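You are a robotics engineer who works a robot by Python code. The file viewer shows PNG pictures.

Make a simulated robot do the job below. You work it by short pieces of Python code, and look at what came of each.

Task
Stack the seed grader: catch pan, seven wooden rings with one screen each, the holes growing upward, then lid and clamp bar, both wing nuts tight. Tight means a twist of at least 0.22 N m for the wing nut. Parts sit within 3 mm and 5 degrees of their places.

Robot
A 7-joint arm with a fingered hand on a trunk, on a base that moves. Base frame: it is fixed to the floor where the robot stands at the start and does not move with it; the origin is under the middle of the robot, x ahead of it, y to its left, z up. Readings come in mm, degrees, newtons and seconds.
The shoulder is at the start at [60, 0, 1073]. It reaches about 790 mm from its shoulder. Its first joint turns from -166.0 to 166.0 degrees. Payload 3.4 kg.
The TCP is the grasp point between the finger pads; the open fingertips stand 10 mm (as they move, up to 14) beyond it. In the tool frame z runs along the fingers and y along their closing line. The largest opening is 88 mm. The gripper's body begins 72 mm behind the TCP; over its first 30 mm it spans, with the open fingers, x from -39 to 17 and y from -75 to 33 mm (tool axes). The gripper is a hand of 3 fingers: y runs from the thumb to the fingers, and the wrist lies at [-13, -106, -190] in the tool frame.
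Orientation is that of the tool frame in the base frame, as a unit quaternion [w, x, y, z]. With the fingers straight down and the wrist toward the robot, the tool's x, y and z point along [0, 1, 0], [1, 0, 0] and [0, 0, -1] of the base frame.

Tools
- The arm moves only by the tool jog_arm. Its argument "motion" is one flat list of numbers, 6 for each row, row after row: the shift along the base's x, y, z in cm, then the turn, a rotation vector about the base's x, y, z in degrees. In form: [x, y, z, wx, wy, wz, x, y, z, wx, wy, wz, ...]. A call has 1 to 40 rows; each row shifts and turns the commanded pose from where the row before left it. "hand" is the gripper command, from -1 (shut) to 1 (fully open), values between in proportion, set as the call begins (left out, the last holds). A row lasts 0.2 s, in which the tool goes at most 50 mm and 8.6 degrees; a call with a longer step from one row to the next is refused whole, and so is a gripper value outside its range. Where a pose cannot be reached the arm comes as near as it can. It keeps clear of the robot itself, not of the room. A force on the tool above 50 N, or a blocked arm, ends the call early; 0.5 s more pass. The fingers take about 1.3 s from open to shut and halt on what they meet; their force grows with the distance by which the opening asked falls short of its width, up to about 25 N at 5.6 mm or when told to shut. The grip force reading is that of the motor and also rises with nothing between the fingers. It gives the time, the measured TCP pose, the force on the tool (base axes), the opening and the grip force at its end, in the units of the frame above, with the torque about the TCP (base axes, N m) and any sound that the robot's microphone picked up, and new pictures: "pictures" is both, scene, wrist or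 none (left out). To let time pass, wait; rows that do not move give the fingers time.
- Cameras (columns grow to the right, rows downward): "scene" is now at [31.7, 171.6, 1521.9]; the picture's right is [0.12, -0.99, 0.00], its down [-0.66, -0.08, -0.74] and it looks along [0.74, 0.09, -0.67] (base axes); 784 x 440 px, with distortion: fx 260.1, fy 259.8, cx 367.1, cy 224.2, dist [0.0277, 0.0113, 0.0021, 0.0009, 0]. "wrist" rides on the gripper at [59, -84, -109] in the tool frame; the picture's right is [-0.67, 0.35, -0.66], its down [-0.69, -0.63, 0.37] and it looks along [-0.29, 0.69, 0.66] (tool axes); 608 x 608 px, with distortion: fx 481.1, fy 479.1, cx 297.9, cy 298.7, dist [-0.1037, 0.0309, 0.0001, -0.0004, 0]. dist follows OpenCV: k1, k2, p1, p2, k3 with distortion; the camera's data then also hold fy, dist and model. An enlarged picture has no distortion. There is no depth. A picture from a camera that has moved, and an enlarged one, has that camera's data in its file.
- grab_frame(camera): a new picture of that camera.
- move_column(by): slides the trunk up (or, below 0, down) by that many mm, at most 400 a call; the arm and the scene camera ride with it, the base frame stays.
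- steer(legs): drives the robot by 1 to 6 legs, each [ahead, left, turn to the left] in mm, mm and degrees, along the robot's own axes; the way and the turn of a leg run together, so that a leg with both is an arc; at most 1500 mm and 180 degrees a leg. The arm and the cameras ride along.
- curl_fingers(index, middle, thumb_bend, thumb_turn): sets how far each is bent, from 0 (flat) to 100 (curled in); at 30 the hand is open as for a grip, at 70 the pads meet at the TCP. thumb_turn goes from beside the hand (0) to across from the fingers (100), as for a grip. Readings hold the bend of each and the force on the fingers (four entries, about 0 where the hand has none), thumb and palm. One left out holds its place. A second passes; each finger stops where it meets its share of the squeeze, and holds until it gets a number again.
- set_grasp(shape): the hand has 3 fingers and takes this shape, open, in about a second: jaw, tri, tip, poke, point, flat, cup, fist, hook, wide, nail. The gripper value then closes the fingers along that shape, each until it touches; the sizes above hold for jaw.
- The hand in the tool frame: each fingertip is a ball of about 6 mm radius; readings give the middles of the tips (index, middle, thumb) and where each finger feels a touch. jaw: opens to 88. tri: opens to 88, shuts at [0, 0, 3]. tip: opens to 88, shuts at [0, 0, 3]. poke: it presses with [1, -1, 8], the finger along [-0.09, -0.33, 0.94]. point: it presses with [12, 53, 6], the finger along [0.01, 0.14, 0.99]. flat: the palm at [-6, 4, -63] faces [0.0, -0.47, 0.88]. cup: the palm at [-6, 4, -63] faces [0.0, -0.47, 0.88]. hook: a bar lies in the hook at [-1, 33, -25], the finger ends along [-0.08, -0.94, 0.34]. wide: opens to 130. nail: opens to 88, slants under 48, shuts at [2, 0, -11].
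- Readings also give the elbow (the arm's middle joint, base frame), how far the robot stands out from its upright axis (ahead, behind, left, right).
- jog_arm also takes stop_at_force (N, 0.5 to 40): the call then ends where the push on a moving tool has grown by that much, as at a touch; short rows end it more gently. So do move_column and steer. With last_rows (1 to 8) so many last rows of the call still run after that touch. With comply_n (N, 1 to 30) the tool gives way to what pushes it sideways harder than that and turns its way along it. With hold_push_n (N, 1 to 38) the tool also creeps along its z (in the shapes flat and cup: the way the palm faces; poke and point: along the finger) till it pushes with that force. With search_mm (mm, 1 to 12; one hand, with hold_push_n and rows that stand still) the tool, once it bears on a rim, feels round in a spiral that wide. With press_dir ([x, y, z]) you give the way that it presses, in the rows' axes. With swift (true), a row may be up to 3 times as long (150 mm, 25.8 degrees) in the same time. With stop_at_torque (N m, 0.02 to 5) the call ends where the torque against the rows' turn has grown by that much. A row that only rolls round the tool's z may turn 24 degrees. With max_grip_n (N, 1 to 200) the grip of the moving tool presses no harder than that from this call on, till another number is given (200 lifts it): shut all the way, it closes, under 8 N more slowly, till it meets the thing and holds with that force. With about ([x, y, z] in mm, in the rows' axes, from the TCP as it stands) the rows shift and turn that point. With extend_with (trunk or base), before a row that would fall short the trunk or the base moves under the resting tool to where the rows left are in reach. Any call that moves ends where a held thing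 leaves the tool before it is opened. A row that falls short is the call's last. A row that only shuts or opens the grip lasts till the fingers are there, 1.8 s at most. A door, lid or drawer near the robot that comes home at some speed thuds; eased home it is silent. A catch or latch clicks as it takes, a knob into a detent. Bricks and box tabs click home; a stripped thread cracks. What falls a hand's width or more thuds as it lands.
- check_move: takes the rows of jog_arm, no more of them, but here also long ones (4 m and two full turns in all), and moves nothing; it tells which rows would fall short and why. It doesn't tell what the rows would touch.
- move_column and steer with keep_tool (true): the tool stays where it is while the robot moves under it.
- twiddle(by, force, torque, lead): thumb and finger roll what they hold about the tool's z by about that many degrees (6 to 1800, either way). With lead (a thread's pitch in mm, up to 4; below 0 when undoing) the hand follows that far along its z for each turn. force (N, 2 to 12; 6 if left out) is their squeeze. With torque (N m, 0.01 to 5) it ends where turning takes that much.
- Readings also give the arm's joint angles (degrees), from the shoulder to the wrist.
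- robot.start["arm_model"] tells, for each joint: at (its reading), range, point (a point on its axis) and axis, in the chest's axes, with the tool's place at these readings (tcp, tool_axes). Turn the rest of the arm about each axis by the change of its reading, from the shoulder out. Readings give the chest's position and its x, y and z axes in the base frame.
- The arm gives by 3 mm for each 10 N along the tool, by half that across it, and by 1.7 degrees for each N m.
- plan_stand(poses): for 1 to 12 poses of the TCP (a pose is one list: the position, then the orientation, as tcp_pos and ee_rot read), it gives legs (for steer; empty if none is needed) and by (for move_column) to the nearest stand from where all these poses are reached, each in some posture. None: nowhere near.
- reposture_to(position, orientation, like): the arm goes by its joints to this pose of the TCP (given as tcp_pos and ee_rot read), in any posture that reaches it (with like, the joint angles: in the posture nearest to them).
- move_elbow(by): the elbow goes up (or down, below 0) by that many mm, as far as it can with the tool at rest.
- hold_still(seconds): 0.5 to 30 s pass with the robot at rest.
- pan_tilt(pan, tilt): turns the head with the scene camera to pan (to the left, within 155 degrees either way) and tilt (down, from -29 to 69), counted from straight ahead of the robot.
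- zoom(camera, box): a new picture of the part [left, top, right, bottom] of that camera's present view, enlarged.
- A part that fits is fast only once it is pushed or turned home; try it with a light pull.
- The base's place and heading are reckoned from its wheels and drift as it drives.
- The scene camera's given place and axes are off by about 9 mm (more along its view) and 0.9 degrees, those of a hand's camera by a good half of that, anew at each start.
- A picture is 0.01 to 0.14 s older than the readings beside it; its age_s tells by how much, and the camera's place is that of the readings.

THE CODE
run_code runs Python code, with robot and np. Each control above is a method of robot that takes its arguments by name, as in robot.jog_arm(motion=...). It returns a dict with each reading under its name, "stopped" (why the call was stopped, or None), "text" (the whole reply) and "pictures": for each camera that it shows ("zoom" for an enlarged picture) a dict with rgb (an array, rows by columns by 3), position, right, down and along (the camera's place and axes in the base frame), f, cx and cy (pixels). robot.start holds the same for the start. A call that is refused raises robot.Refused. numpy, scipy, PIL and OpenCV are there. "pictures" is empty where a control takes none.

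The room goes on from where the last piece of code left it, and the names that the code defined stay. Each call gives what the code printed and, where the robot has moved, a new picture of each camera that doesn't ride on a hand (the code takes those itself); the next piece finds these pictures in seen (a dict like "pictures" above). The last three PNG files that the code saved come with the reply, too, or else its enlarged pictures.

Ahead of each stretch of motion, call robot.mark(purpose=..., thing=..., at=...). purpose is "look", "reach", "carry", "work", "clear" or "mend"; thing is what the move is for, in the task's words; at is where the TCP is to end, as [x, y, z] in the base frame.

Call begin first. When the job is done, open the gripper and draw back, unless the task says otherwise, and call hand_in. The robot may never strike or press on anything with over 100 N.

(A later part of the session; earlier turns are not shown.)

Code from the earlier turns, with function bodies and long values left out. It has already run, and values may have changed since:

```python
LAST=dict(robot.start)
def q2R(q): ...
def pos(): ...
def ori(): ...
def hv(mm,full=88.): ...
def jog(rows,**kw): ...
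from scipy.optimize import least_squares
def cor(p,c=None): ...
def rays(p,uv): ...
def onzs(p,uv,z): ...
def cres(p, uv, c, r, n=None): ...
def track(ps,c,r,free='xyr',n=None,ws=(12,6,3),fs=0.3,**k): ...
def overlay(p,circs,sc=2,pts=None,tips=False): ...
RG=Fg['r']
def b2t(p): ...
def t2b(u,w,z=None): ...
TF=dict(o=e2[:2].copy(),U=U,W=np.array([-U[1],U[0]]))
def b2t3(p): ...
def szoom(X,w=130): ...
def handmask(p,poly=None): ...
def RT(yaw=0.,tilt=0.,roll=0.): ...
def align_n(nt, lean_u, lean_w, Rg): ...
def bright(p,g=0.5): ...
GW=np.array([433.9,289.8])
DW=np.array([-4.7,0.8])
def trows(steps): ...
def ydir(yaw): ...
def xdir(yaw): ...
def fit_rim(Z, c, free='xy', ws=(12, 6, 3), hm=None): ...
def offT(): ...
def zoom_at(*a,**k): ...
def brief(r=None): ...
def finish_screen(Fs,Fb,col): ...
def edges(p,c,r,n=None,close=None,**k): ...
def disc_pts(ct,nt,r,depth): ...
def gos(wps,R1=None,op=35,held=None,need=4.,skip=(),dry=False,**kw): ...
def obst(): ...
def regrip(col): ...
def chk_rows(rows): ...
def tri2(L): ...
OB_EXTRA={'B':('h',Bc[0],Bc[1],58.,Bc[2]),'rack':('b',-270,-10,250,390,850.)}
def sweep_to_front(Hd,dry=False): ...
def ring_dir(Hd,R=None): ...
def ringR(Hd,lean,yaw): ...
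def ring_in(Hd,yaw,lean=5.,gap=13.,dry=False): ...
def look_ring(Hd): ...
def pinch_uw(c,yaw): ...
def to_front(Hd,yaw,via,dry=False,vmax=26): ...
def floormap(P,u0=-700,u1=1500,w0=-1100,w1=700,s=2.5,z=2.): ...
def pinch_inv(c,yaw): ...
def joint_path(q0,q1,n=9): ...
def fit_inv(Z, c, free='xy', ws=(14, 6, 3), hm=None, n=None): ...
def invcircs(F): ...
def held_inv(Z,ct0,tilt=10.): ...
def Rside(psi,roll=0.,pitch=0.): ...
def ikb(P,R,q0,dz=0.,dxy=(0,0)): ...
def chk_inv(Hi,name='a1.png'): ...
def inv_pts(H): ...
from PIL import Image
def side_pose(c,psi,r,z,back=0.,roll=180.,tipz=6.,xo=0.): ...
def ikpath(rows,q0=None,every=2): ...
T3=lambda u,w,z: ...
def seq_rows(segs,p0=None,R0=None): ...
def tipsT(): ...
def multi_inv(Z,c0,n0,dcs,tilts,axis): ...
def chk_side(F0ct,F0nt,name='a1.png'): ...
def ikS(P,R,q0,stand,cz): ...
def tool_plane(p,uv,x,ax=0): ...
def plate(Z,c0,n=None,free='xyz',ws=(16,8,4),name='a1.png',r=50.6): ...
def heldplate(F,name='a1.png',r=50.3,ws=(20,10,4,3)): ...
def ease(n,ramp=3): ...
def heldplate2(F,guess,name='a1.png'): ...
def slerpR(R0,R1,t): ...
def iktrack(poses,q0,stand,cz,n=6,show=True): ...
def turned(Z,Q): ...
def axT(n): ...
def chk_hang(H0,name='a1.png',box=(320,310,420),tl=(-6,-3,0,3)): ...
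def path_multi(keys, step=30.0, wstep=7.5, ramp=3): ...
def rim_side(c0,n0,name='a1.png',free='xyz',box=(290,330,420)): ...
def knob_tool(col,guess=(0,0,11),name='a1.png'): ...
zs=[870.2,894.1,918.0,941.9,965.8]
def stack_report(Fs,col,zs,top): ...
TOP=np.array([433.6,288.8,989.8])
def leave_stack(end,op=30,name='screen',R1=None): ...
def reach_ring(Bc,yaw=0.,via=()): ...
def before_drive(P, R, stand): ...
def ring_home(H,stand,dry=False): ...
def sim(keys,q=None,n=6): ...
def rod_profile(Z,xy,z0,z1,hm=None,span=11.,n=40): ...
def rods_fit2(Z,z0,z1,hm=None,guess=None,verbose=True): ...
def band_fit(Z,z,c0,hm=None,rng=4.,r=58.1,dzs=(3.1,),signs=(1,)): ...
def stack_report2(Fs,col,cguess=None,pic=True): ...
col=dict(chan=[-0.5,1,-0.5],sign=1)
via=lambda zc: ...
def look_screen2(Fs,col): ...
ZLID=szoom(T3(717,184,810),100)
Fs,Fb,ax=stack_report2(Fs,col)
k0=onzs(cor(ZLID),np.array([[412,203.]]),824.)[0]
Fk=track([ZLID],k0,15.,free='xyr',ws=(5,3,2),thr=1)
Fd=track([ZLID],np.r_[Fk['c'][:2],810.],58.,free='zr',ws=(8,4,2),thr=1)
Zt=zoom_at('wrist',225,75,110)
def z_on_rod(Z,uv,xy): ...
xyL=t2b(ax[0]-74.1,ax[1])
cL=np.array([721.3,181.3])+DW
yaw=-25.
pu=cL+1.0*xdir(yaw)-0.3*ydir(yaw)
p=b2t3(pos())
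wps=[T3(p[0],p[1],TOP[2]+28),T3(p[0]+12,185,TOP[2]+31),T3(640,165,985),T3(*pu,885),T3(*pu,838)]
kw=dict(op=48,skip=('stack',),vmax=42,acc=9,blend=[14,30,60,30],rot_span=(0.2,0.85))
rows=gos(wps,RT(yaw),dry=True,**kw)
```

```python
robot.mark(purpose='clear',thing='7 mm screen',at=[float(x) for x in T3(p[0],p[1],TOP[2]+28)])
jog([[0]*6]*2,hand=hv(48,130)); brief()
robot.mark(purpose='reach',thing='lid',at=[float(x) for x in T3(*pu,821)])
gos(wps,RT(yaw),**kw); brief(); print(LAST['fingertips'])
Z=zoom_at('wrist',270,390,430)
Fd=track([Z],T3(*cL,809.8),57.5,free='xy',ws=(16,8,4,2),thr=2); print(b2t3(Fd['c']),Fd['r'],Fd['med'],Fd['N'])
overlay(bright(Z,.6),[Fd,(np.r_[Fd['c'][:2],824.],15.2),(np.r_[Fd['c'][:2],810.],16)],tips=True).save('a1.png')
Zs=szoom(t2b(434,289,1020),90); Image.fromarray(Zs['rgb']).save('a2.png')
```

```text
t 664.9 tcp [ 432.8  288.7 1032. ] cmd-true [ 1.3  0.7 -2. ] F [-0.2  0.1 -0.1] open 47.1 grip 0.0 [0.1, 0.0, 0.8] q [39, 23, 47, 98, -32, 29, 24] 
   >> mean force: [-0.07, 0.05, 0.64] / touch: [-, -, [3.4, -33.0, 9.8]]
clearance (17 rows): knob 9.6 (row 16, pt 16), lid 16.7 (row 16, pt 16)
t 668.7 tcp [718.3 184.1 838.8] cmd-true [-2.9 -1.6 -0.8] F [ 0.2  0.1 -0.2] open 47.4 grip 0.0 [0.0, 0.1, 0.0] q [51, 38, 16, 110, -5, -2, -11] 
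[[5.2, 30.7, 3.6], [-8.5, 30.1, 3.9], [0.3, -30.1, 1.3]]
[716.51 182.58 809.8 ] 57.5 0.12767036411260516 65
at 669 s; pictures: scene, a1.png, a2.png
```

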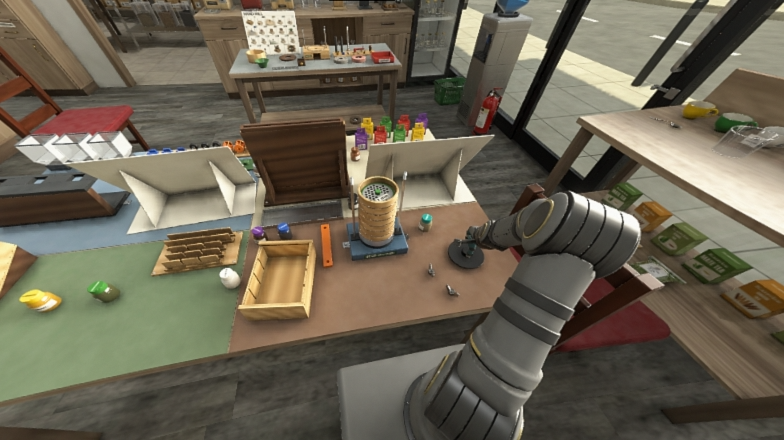

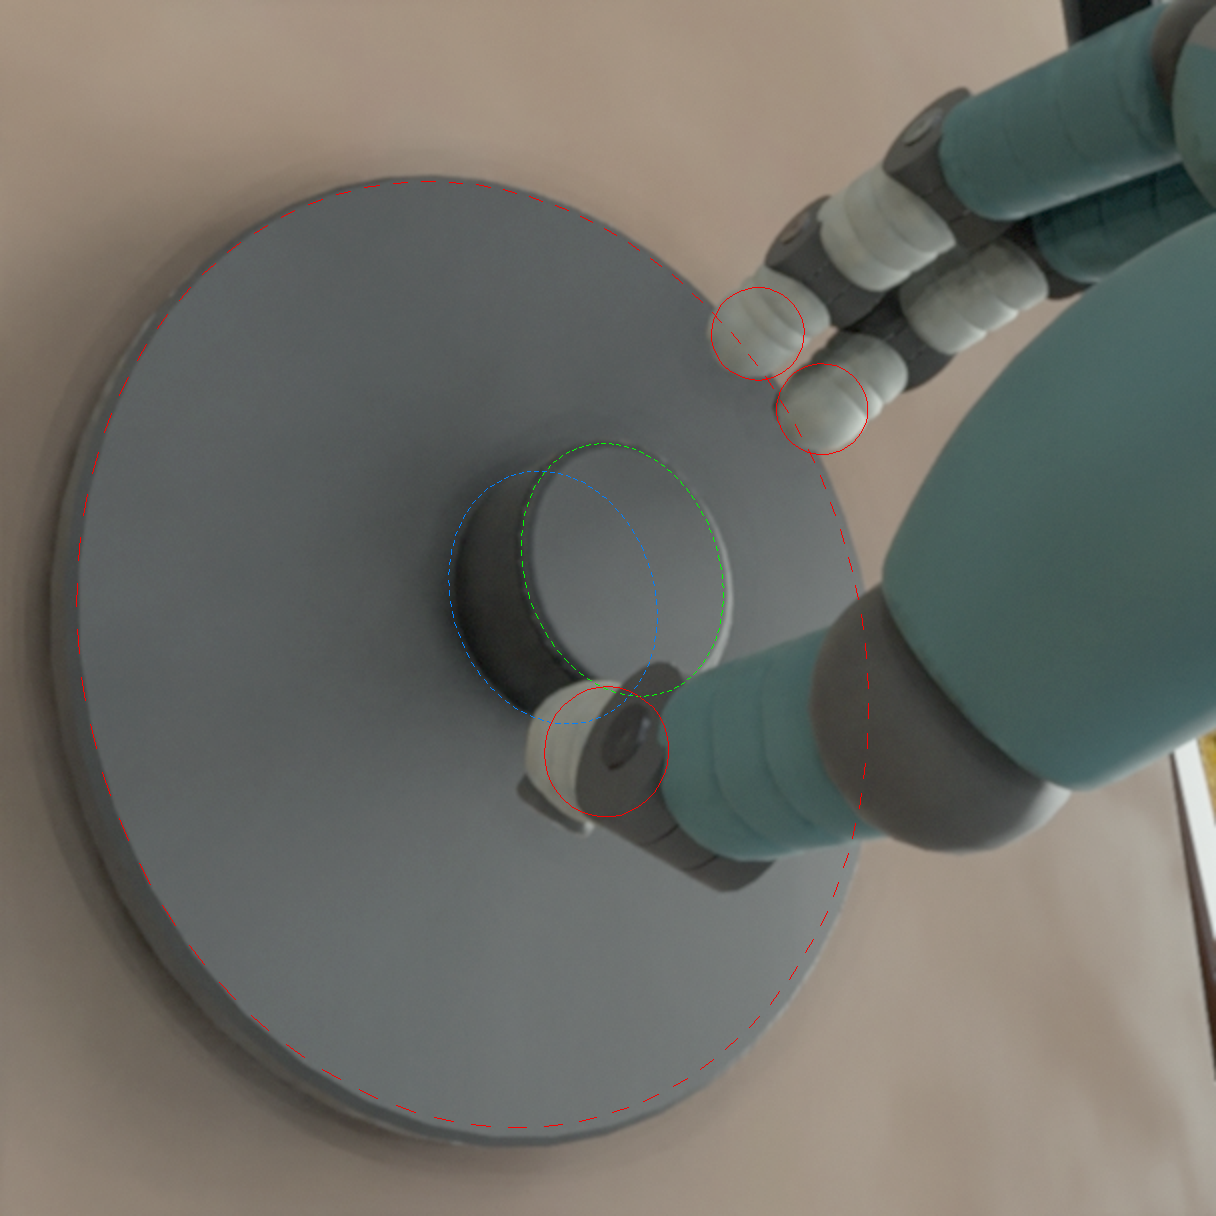

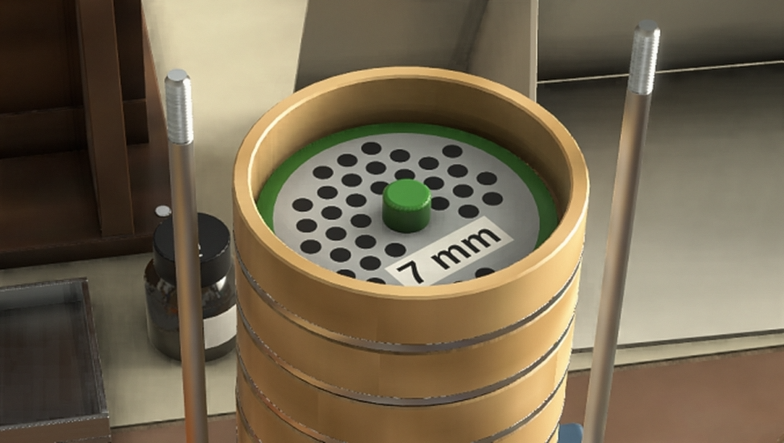

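```python
Fr=fit_rim(Zs,t2b(434.2-DW[0],290-DW[1],1037.5),ws=(8,4,2))
Fq=track([Zs],t2b(*b2t(Fr['c']),1019.5),RG,free='xy',ws=(8,4,2),thr=2,**col); print('screen',b2t3(Fq['c']),Fq['N'],Fq['med'],'off ring',b2t(Fq['c'])-b2t(Fr['c']))
tops=onzs(cor(Zs),np.array([[177,75.],[648,26.]]),1087.8); print('rod tops',[b2t(t) for t in tops],'mid',b2t(tops.mean(0)))
overlay(Zs,[Fr,(Fr['c'],57.8),Fq]).save('a2.png')
def lid_fit(Z,c,n=None,free='xyz',ws=(12,6,3,2),hm=None,R_=58.0,th=4.0):
    # c: middle of the disc's top face; far side: top edge, near side: lower edge of the disc
    pc=cor(Z); c=np.array(c,float); n=np.array([0,0,1.]) if n is None else np.asarray(n)/n[2]
    full=np.r_[c,n[:2]]; idx=['xyzab'.index(k) for k in free]
    for w in ws:
        c=full[:3]; nn=np.r_[full[3:],1.]; nn/=np.linalg.norm(nn); d=c[:2]-pc['position'][:2]; a=np.degrees(np.arctan2(d[1],d[0]))
        o1=edges(Z,c-0.5*nn,R_,n=nn,w=w,arc=(a-105,a+105),thr=2); o2=edges(Z,c-(th-0.5)*nn,R_,n=nn,w=w,arc=(a+135,a+225),thr=1.5)
        if hm is not None: o1=o1[~hm[o1[:,1].astype(int),o1[:,0].astype(int)]]; o2=o2[~hm[o2[:,1].astype(int),o2[:,0].astype(int)]]
        def f(x):
            v=full.copy(); v[idx]=x; m=np.r_[v[3:],1.]; m/=np.linalg.norm(m)
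            return np.r_[cres(pc,o1,v[:3]-0.5*m,R_,m) if len(o1) else [],cres(pc,o2,v[:3]-(th-0.5)*m,R_,m) if len(o2) else []]
        s=least_squares(f,full[idx],loss='cauchy',f_scale=0.3); full[idx]=s.x
    m=np.r_[full[3:],1.]; m/=np.linalg.norm(m); st=Z['st']; R=q2R(st['ee_rot']); P=np.array(st['tcp_pos'])
    F=dict(c=full[:3].copy(),n=m,r=R_,tool=R.T@(full[:3]-P),nt=R.T@m,pts=np.r_[o1,o2],N=len(s.fun),med=np.median(np.abs(s.fun)),inl=np.mean(np.abs(s.fun)<0.5))
    print('lid: tool',F['tool'],'table',b2t3(F['c']),'lean u,w',np.degrees([m[:2]@TF['U'],m[:2]@TF['W']]),'med %.2f inl %.2f N %d/%d'%(F['med'],F['inl'],len(o1),len(o2))); return F
def lidcircs(F): return [dict(c=F['c']-0.5*F['n'],r=58.,n=F['n']),dict(c=F['c']-3.5*F['n'],r=58.,n=F['n']),dict(c=F['c']+14*F['n'],r=15.,n=F['n']),dict(c=F['c'],r=16.,n=F['n'])]
L=lid_fit(Z,T3(717,183,810),hm=handmask(Z))
overlay(bright(Z,.6),lidcircs(L),pts=L['pts']).save('a1.png')
```

```text
rim [ 439.08  289.47 1037.5 ] med 0.10 inl 0.99 N 168
screen [ 437.98  289.57 1019.5 ] 103 0.0857426670085803 off ring [-1.1  0.1]
rod tops [array([364.95, 289.56]), array([512.79, 289.29])] mid [438.87 289.42]
lid: tool [-0.11 -1.25 28.11] table [717.83 182.93 810.67] lean u,w [0. 0.] med 0.15 inl 1.00 N 48/42
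at 669 s; pictures: a2.png, a1.png
```

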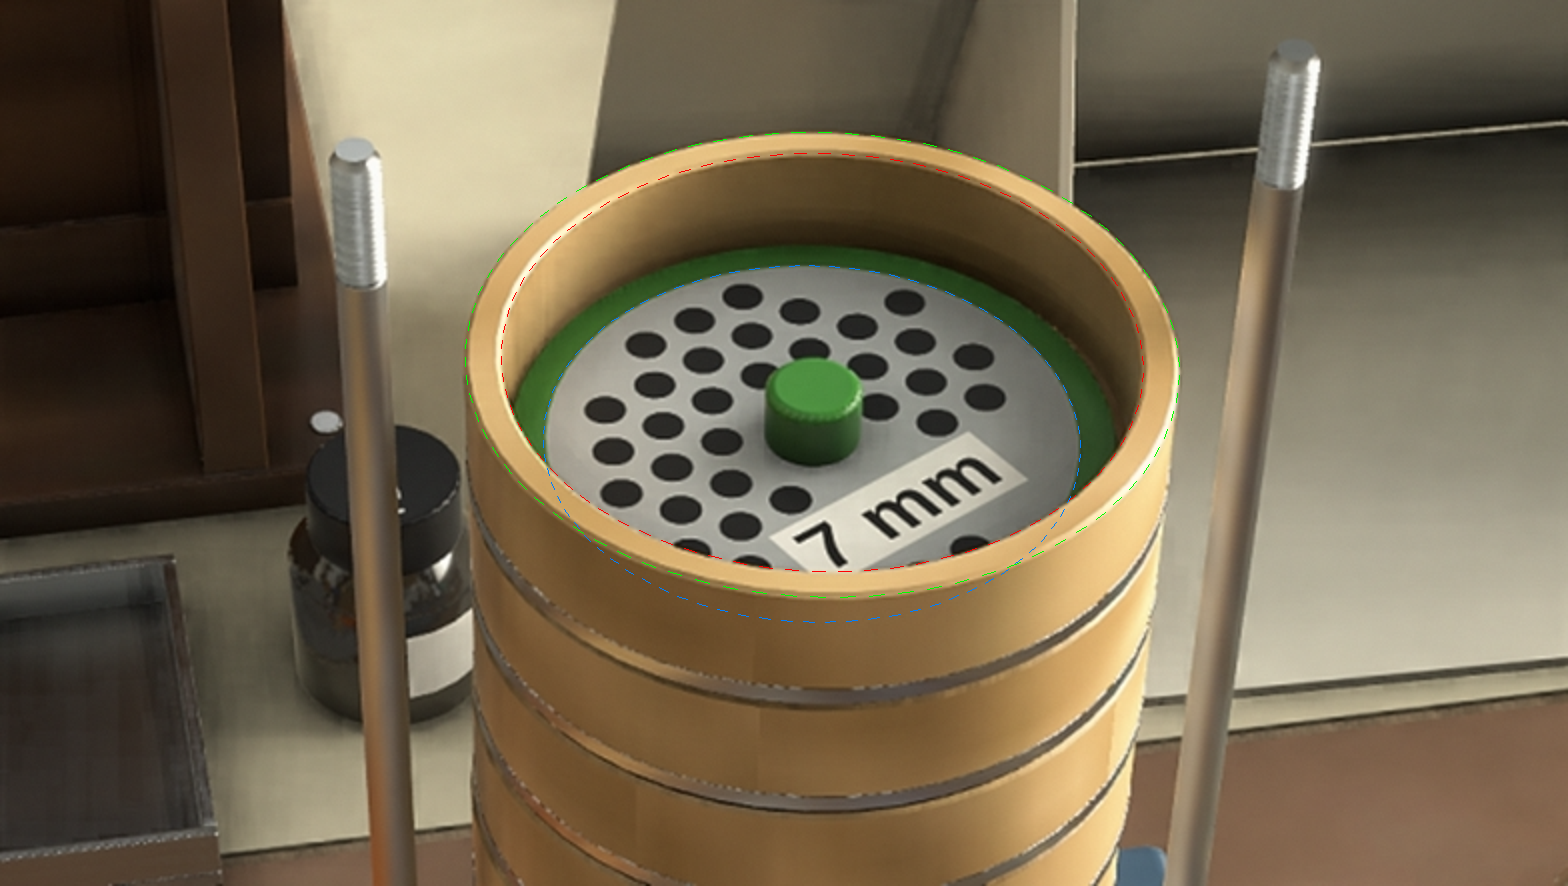

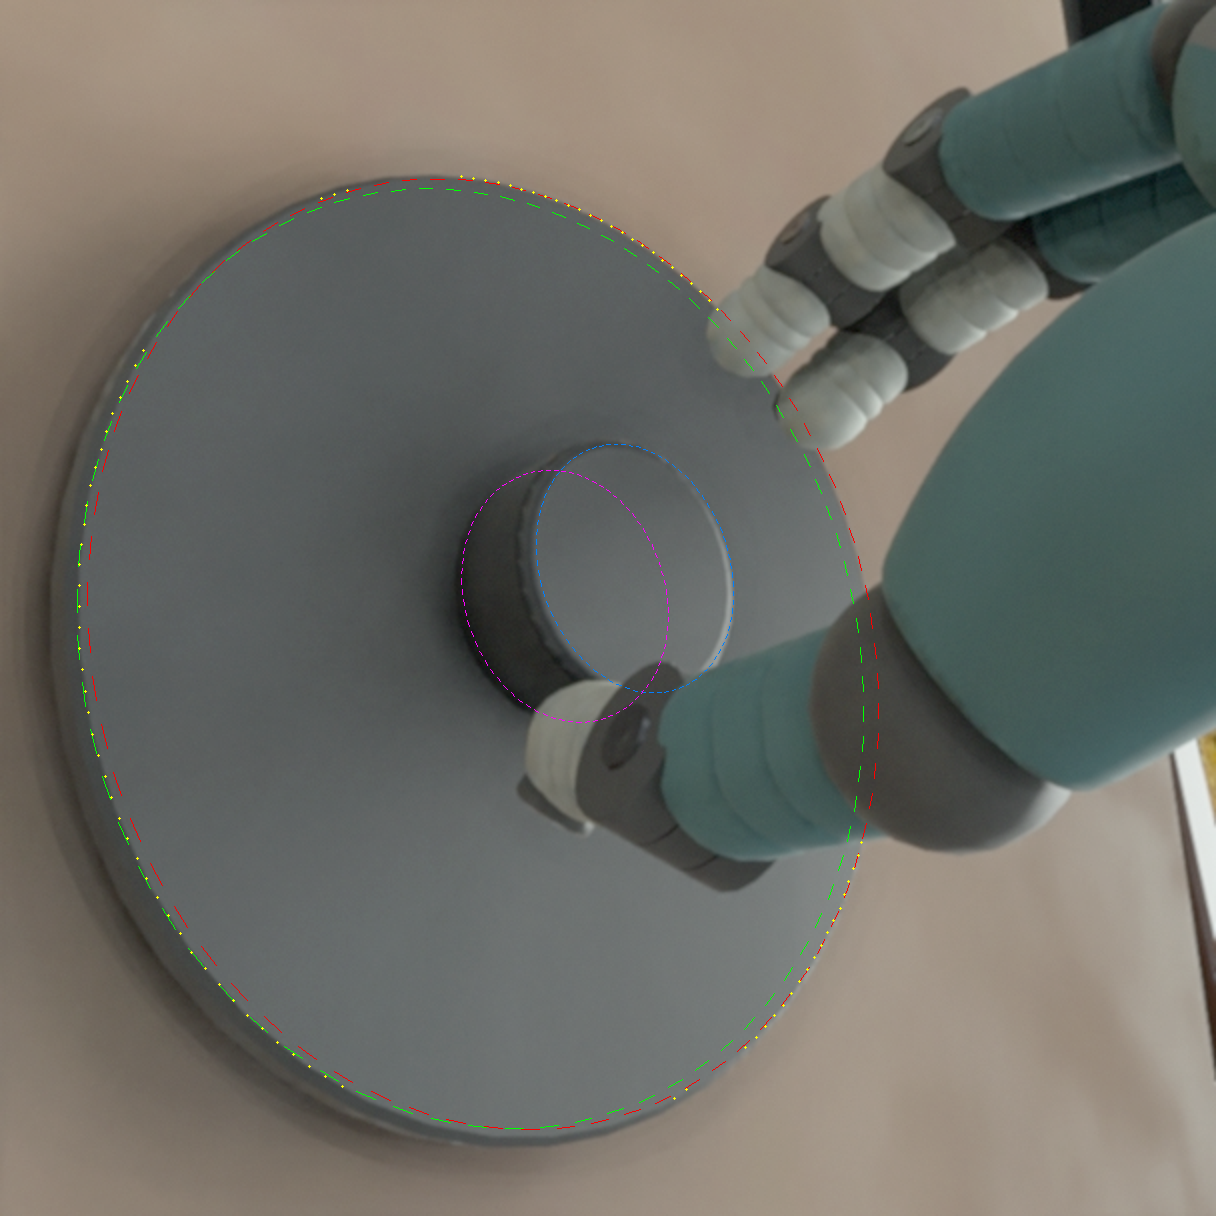

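```python
def lid_fit(Z,c,n=None,free='xyz',ws=(12,6,3,2),hm=None,R_=58.0,r2=57.2):
    # c: middle of the disc's top face; far side: silhouette, near side: edge of the top face
    pc=cor(Z); c=np.array(c,float); n=np.array([0,0,1.]) if n is None else np.asarray(n)/n[2]
    full=np.r_[c,n[:2]]; idx=['xyzab'.index(k) for k in free]
    for w in ws:
        c=full[:3]; nn=np.r_[full[3:],1.]; nn/=np.linalg.norm(nn); d=c[:2]-pc['position'][:2]; a=np.degrees(np.arctan2(d[1],d[0]))
        o1=edges(Z,c-0.7*nn,R_,n=nn,w=w,arc=(a-110,a+110),thr=2); o2=edges(Z,c,r2,n=nn,w=w,arc=(a+135,a+225),thr=1.2)
        if hm is not None: o1=o1[~hm[o1[:,1].astype(int),o1[:,0].astype(int)]]; o2=o2[~hm[o2[:,1].astype(int),o2[:,0].astype(int)]]
        def f(x):
            v=full.copy(); v[idx]=x; m=np.r_[v[3:],1.]; m/=np.linalg.norm(m)
            return np.r_[cres(pc,o1,v[:3]-0.7*m,R_,m) if len(o1) else [],cres(pc,o2,v[:3],r2,m) if len(o2) else []]
        s=least_squares(f,full[idx],loss='cauchy',f_scale=0.3); full[idx]=s.x
    m=np.r_[full[3:],1.]; m/=np.linalg.norm(m); st=Z['st']; R=q2R(st['ee_rot']); P=np.array(st['tcp_pos'])
    F=dict(c=full[:3].copy(),n=m,r=R_,tool=R.T@(full[:3]-P),nt=R.T@m,pts=np.r_[o1,o2],N=len(s.fun),med=np.median(np.abs(s.fun)),inl=np.mean(np.abs(s.fun)<0.5))
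    print('lid: tool',F['tool'],'table',b2t3(F['c']),'lean u,w',np.degrees([m[:2]@TF['U'],m[:2]@TF['W']]),'med %.2f inl %.2f N %d/%d'%(F['med'],F['inl'],len(o1),len(o2))); return F
L=lid_fit(Z,T3(717,183,811),hm=handmask(Z)); L2=lid_fit(Z,L['c'],hm=handmask(Z),free='xyzab',ws=(4,2))
def lidcircs(F,th=5.,kh=14.): return [dict(c=F['c']-0.7*F['n'],r=58.,n=F['n']),dict(c=F['c']-th*F['n'],r=58.,n=F['n']),dict(c=F['c']+kh*F['n'],r=15.,n=F['n']),dict(c=F['c'],r=16.,n=F['n'])]
overlay(bright(Z,.55),lidcircs(L),pts=L['pts']).save('a1.png')
Zz=zoom_at('wrist',100,480,160); overlay(bright(Zz,.5),[dict(c=L['c']-np.array([0,0,h]),r=58.) for h in (0.7,4,6,8)]).save('a2.png')
```

```text
lid: tool [ 1.28 -3.28 26.52] table [715.72 181.67 812.26] lean u,w [0. 0.] med 0.07 inl 1.00 N 68/45
lid: tool [ 1.28 -3.39 26.4 ] table [715.67 181.56 812.39] lean u,w [0.32 0.04] med 0.06 inl 1.00 N 69/45
at 669 s; pictures: a1.png, a2.png
```

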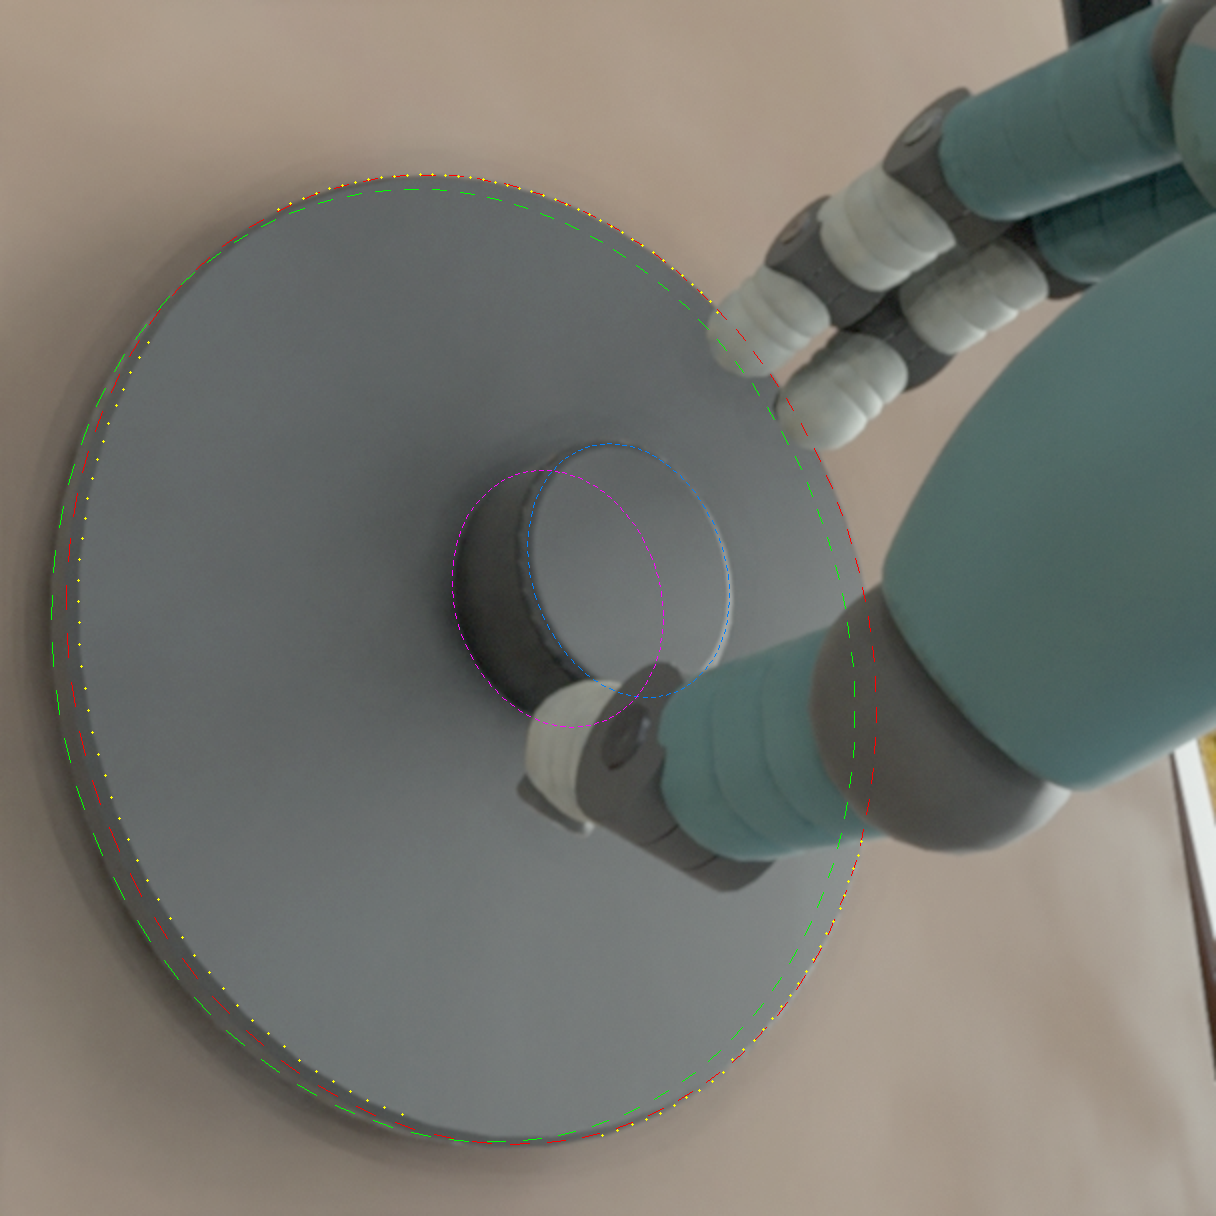

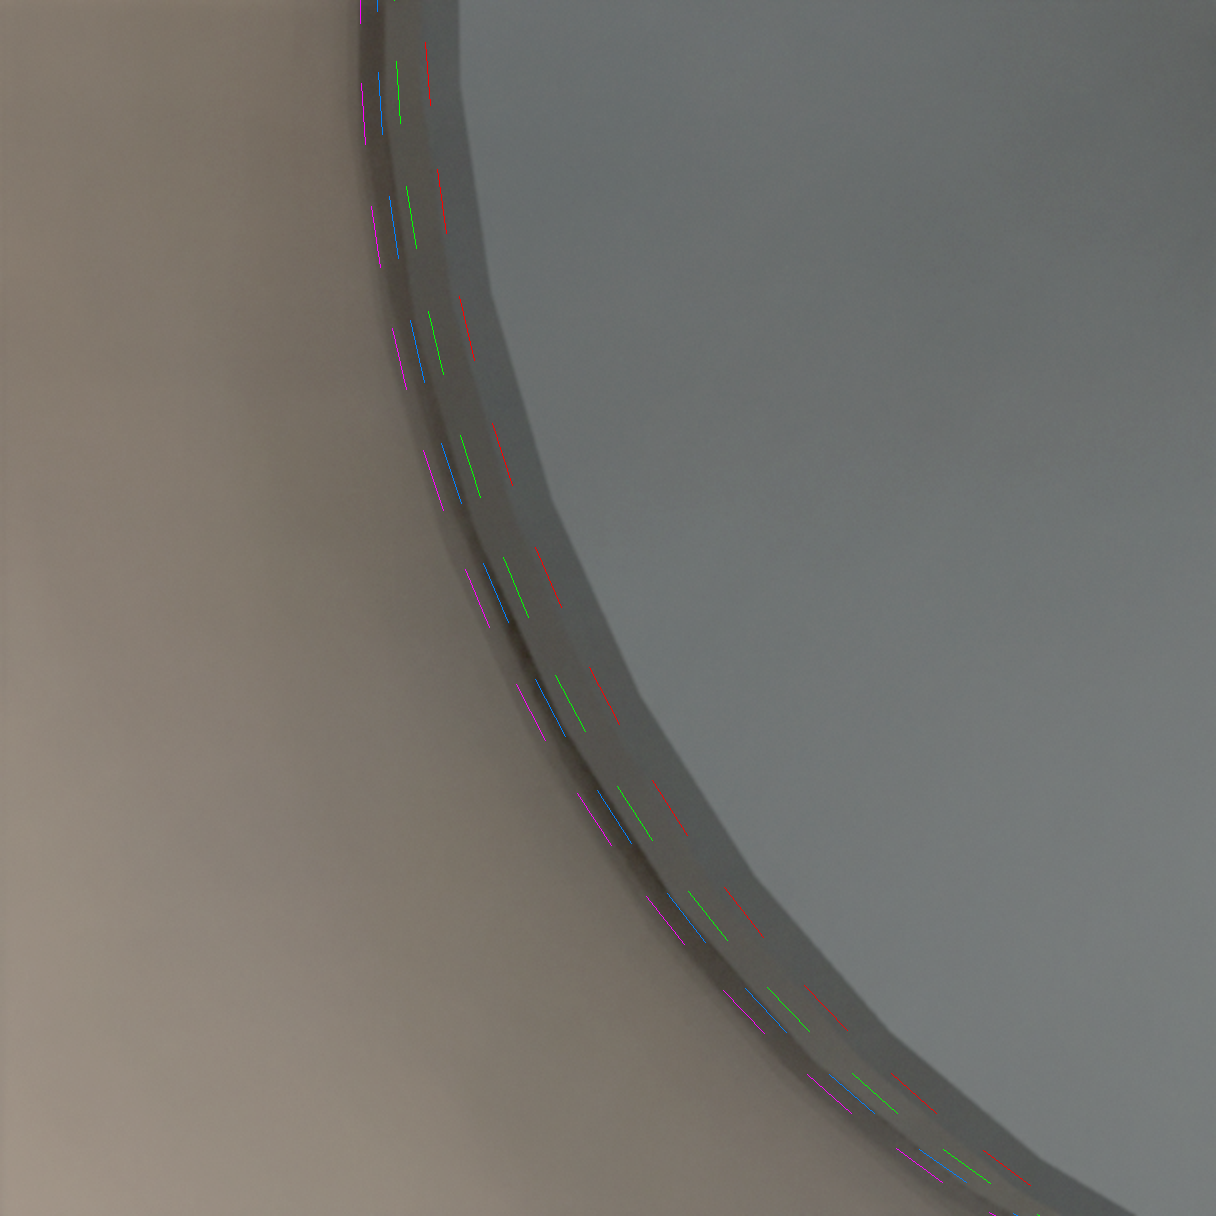

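```python
k=L['tool']; o=offT(); e=(k[0]+1.0)*xdir(yaw)+(k[1]-0.3)*ydir(yaw)-0.6*o[:2]; d=k[2]-11.9+0.5*o[2]; print(e,d)
jog(trows([(e[0]*.5,e[1]*.5,-d*.2),(e[0]*.5,e[1]*.5,-d*.3),(0,0,-d*.25),(0,0,-d*.15),(0,0,-d*.1)]),stop_at_force=2.5); brief()
Z=zoom_at('wrist',270,390,460); L=lid_fit(Z,L['c'],hm=handmask(Z))
k=L['tool']
if abs(k[0]+1)<2.5 and abs(k[1])<3 and k[2]<13.5:
    jog([[0]*6]*3,hand=-1,max_grip_n=14); brief(); print(LAST['fingertips'])
    Z=zoom_at('wrist',270,390,460); L=lid_fit(Z,L['c'],hm=handmask(Z),free='xyzab')
overlay(bright(Z,.55),lidcircs(L),pts=L['pts'],tips=True).save('a1.png')
```

```text
[-1.84 -1.29] 14.233216224943428
t 670.1 tcp [713.5 180.8 822.5] cmd-true [-0.1  0.4  1.2] F [-0.3 -0.4 -1. ] open 47.4 grip 0.0 [0.0, 0.1, 0.0] q [50, 39, 15, 110, -5, -5, -11] 
lid: tool [-1.45  1.25 12.4 ] table [715.37 181.37 810.12] lean u,w [0. 0.] med 0.05 inl 1.00 N 60/45
t 672.0 tcp [713.7 180.8 822.4] cmd-true [-0.2  0.3  1.4] F [ 0.2 -0.3 -0.3] open 25.1 grip 13.8 [7.6, 5.1, 12.9] q [50, 40, 15, 110, -5, -5, -11] 
   >> mean force: [-0.18, 0.1, -0.01] / touch: [[2.9, 14.5, 2.8], [-9.5, 14.6, 3.2], [0.2, -15.2, 2.0]]
[[5.7, 17.7, 2.8], [-9.9, 17.3, 2.3], [0.2, -19.3, 2.0]]
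lid: tool [-1.44  0.42 12.  ] table [715.2  180.61 810.36] lean u,w [0.15 0.03] med 0.06 inl 1.00 N 66/45
at 672 s; pictures: scene, a1.png
```

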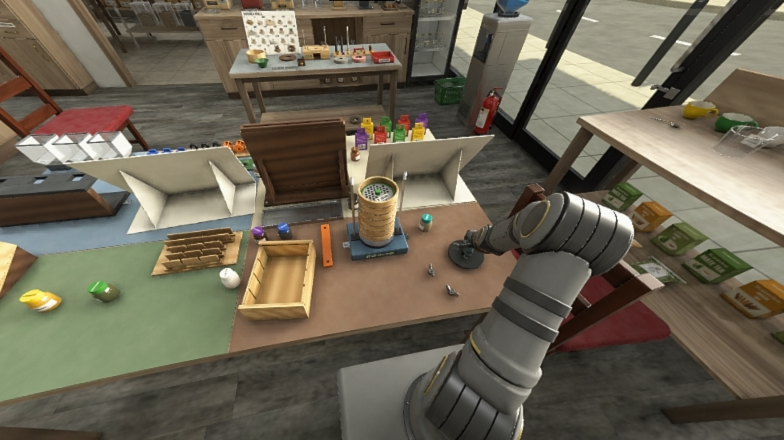

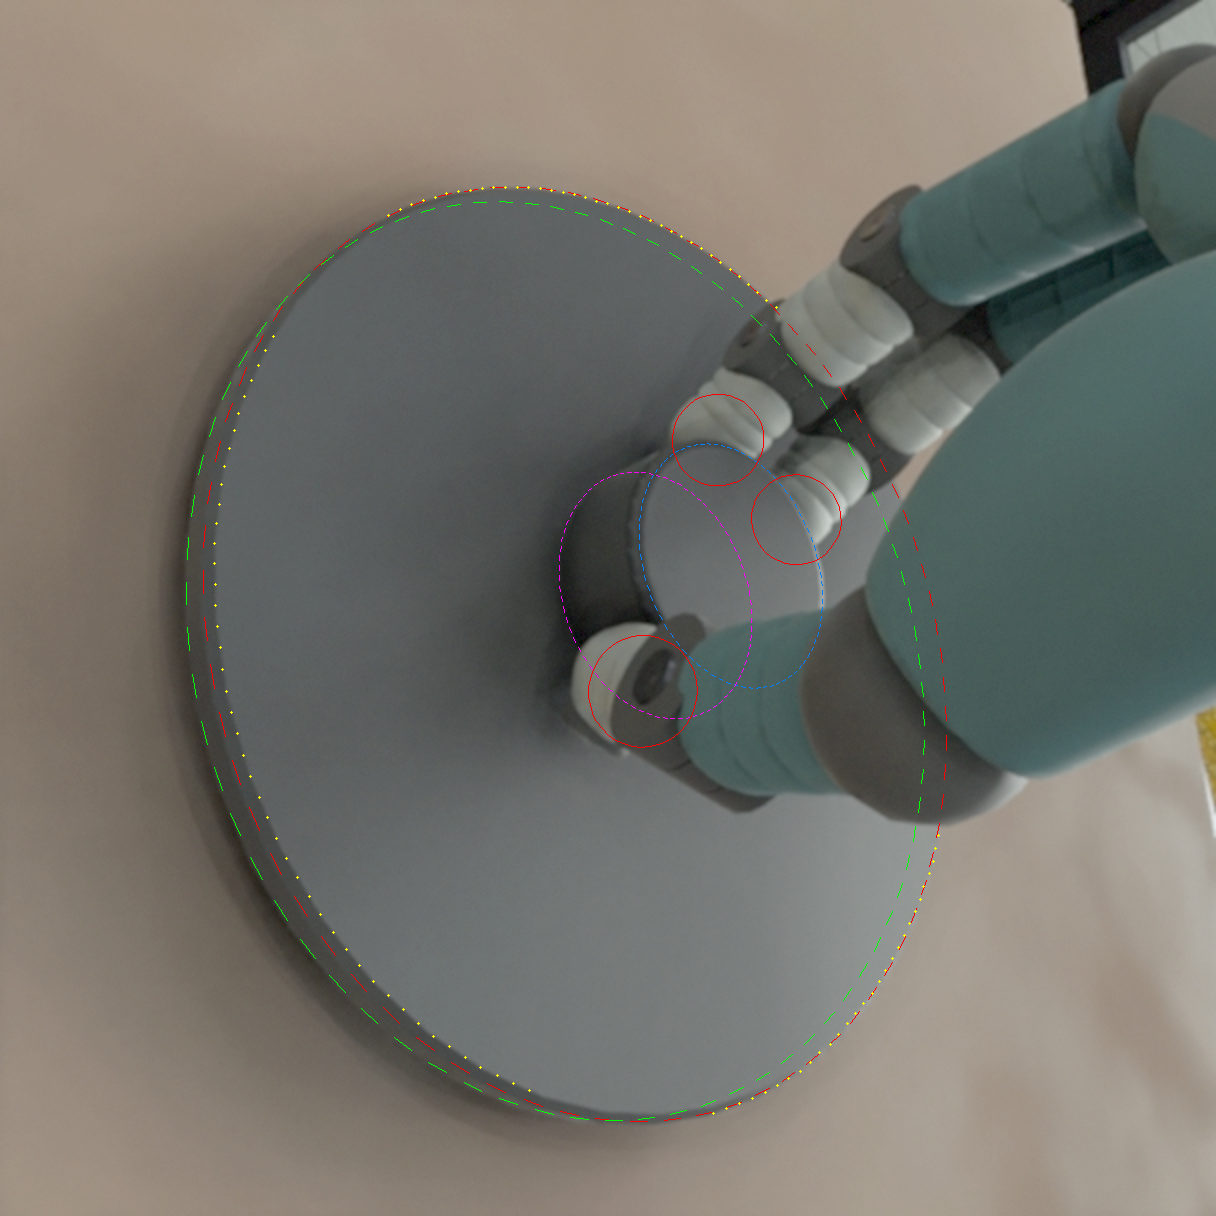

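```python
robot.mark(purpose='carry',thing='lid',at=[float(x) for x in T3(434,290,1055)])
OB_EXTRA.pop('lid'); OB_EXTRA.pop('knob')
jog(trows([(0,0,3),(0,0,6),(0,0,9),(0,0,7)])); brief(); print(LAST['fingertips'])
Z=zoom_at('wrist',270,390,460); L=lid_fit(Z,pos()+ori()@L['tool'],hm=handmask(Z),free='xyzab')
overlay(bright(Z,.55),lidcircs(L),pts=L['pts'],tips=True).save('a1.png')
def lid_pts(L): return np.r_[disc_pts(L['tool']-3*L['nt'],L['nt'],55.,3.),disc_pts(L['tool']-8*L['nt'],L['nt'],48.5,3.)]
R1=align_n(L['nt'],0,0,RT()); off=R1@L['tool']; zt=TOP[2]+10.5+9; p=b2t3(pos())
wps=[T3(p[0]-8,p[1]-3,p[2]+50),T3(600,160,1000)-off,T3(450,160,zt+6)-off,T3(GW[0],222,zt+12)-off,T3(TOP[0],TOP[1]-4,zt+10)-off,T3(TOP[0],TOP[1],zt)-off]
kw=dict(op=28,held=lid_pts(L),need=5,vmax=30,acc=7,blend=[30,40,36,30,10],rot_span=(0.1,0.65))
rows=gos(wps,R1,dry=True,**kw)
```

```text
t 673.3 tcp [712.6 180.2 849. ] cmd-true [ 0.9  0.9 -0.2] F [ 0.7 -0.2 -0.9] open 25.0 grip 14.3 [7.6, 5.0, 13.1] q [51, 35, 16, 112, -5, -2, -10] 
   >> touch: [[3.3, 14.9, 3.0], [-9.2, 15.3, 2.8], [-0.1, -15.8, 2.3]]
[[5.7, 17.7, 2.8], [-9.9, 17.3, 2.3], [0.2, -19.3, 2.0]]
lid: tool [-1.51  0.33 11.86] table [714.08 179.91 837.1 ] lean u,w [-0.25  0.22] med 0.05 inl 1.00 N 64/45
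clearance (21 rows): stack 9.2 (row 20, pt 198), rodR 14.7 (row 20, pt 61), rodL 15.3 (row 20, pt 43)
every row is in reach
wrist distance 325.0 445.0
at 673 s; pictures: scene, a1.png
```

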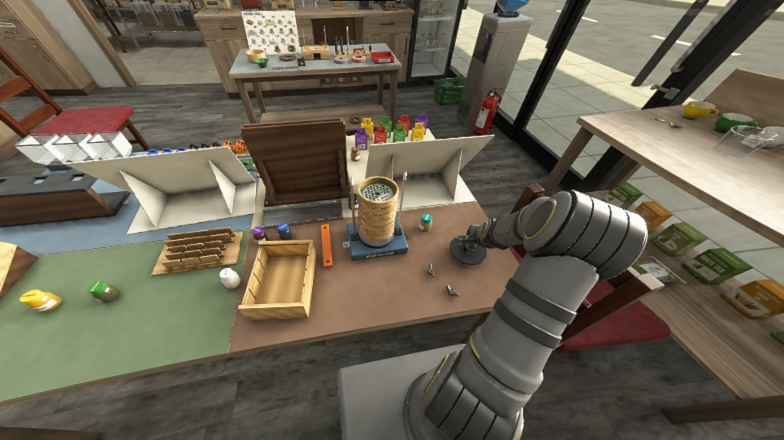

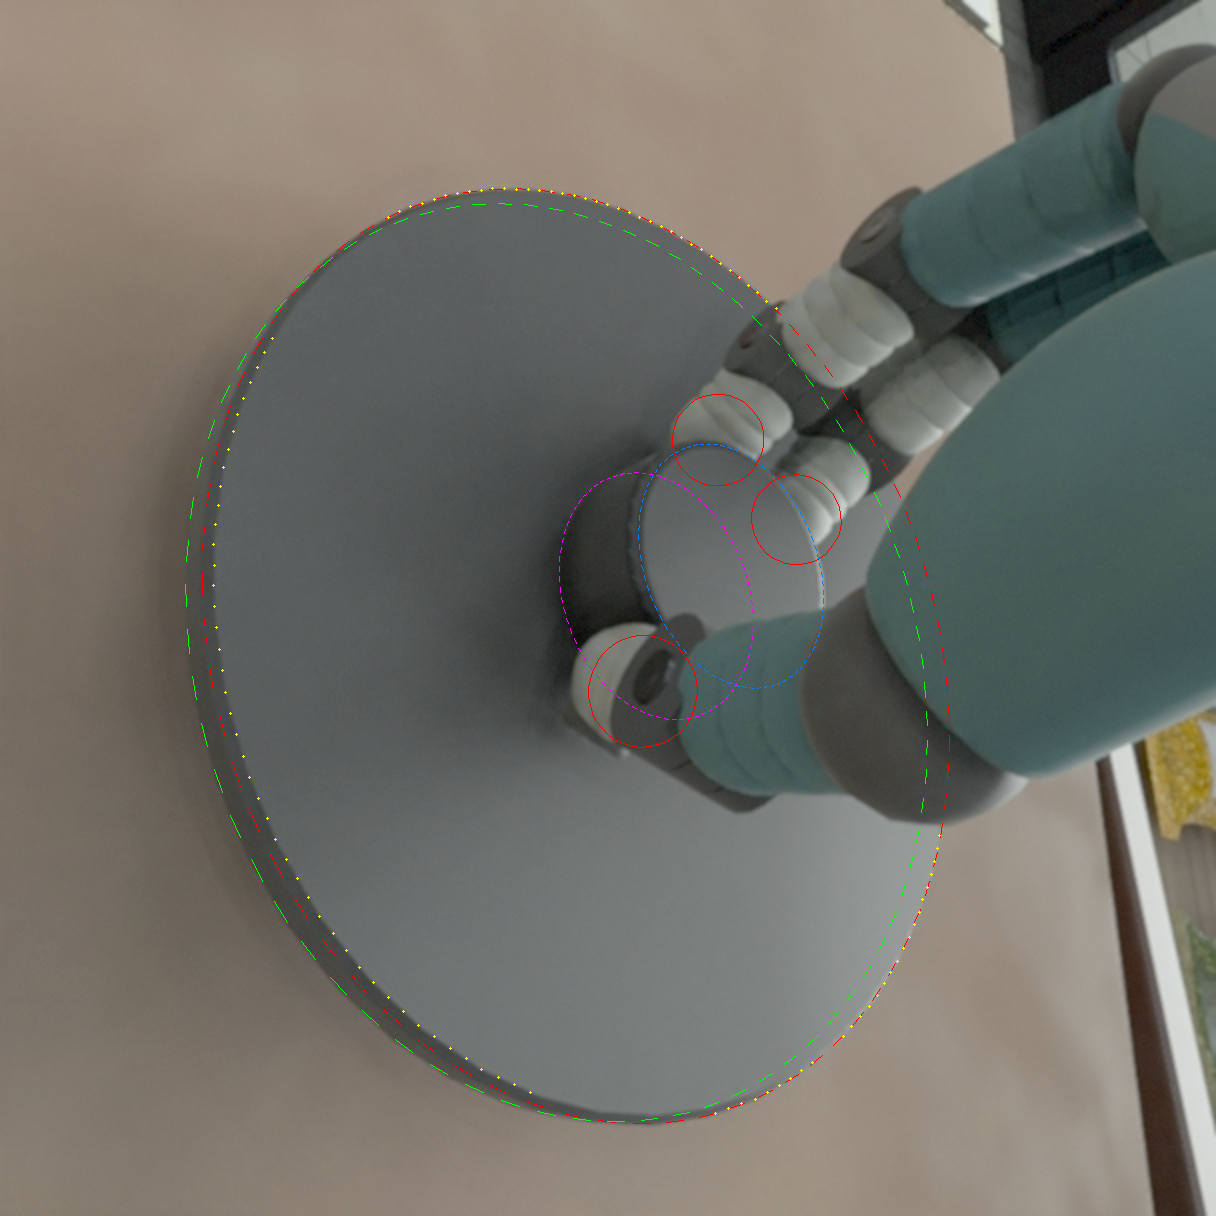

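```python
gos(wps,R1,**kw); brief(); print(LAST['fingertips'])
def look_lid(L,rim=True):
    Z=zoom_at('wrist',303,303,604); hm=handmask(Z)
    L=lid_fit(Z,pos()+ori()@L['tool'],n=ori()@L['nt'],hm=hm,free='xyzab',ws=(5,3,2))
    ax,pts=rods_fit2(Z,(TOP[2]-50,TOP[2]+8),(TOP[2]+22,TOP[2]+24),hm)
    Z2=zoom_at('wrist',140,440,330); Ww=[band_fit(Z2,z,ax) for z in zs]
    print('lid off axis',(b2t(L['c'])-ax).round(1),'bands',[(b2t(w['c'])-ax).round(1).tolist() for w in Ww])
    overlay(bright(Z,.7),lidcircs(L)[:2]+[(t2b(*ax,TOP[2]),57.8),(t2b(*ax,TOP[2]),52.),Ww[-1]],pts=pts).save('a1.png'); return L,ax,Ww
L,ax,Ww=look_lid(L)
```

```text
clearance (21 rows): stack 9.2 (row 20, pt 198), rodR 14.7 (row 20, pt 61), rodL 15.3 (row 20, pt 43)
t 678.1 tcp [ 432.7  289.7 1070.1] cmd-true [-0.   0.  -1.2] F [-1.1  0.1 -0.5] open 24.3 grip 14.5 [7.7, 6.3, 12.7] q [128, -29, 113, 92, 44, 43, -26] 
   >> touch: [[3.0, 14.3, 3.4], [-8.2, 14.9, 4.2], [-2.5, -15.9, 1.6]]
[[5.2, 17.7, 2.7], [-9.4, 17.6, 3.7], [-0.9, -18.8, 2.2]]
lid: tool [-2.24  0.72 12.63] table [ 434.88  290.39 1057.42] lean u,w [2.04 0.36] med 0.09 inl 0.98 N 66/45
 rod -1 offset -0.92 width 7.75 dir [-0.98 -0.18]
 rod 1 offset -6.25 width 7.40 dir [-0.56  0.83]
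axis by rods [435.96 283.65]
lid off axis [-1.1  6.7] bands [[-2.1, 2.2], [-4.4, 4.1], [-4.1, 0.4], [-4.2, 2.4], [-3.6, 1.7], [-3.8, 1.8], [-3.0, 1.0]]
at 678 s; pictures: scene, a1.png
```

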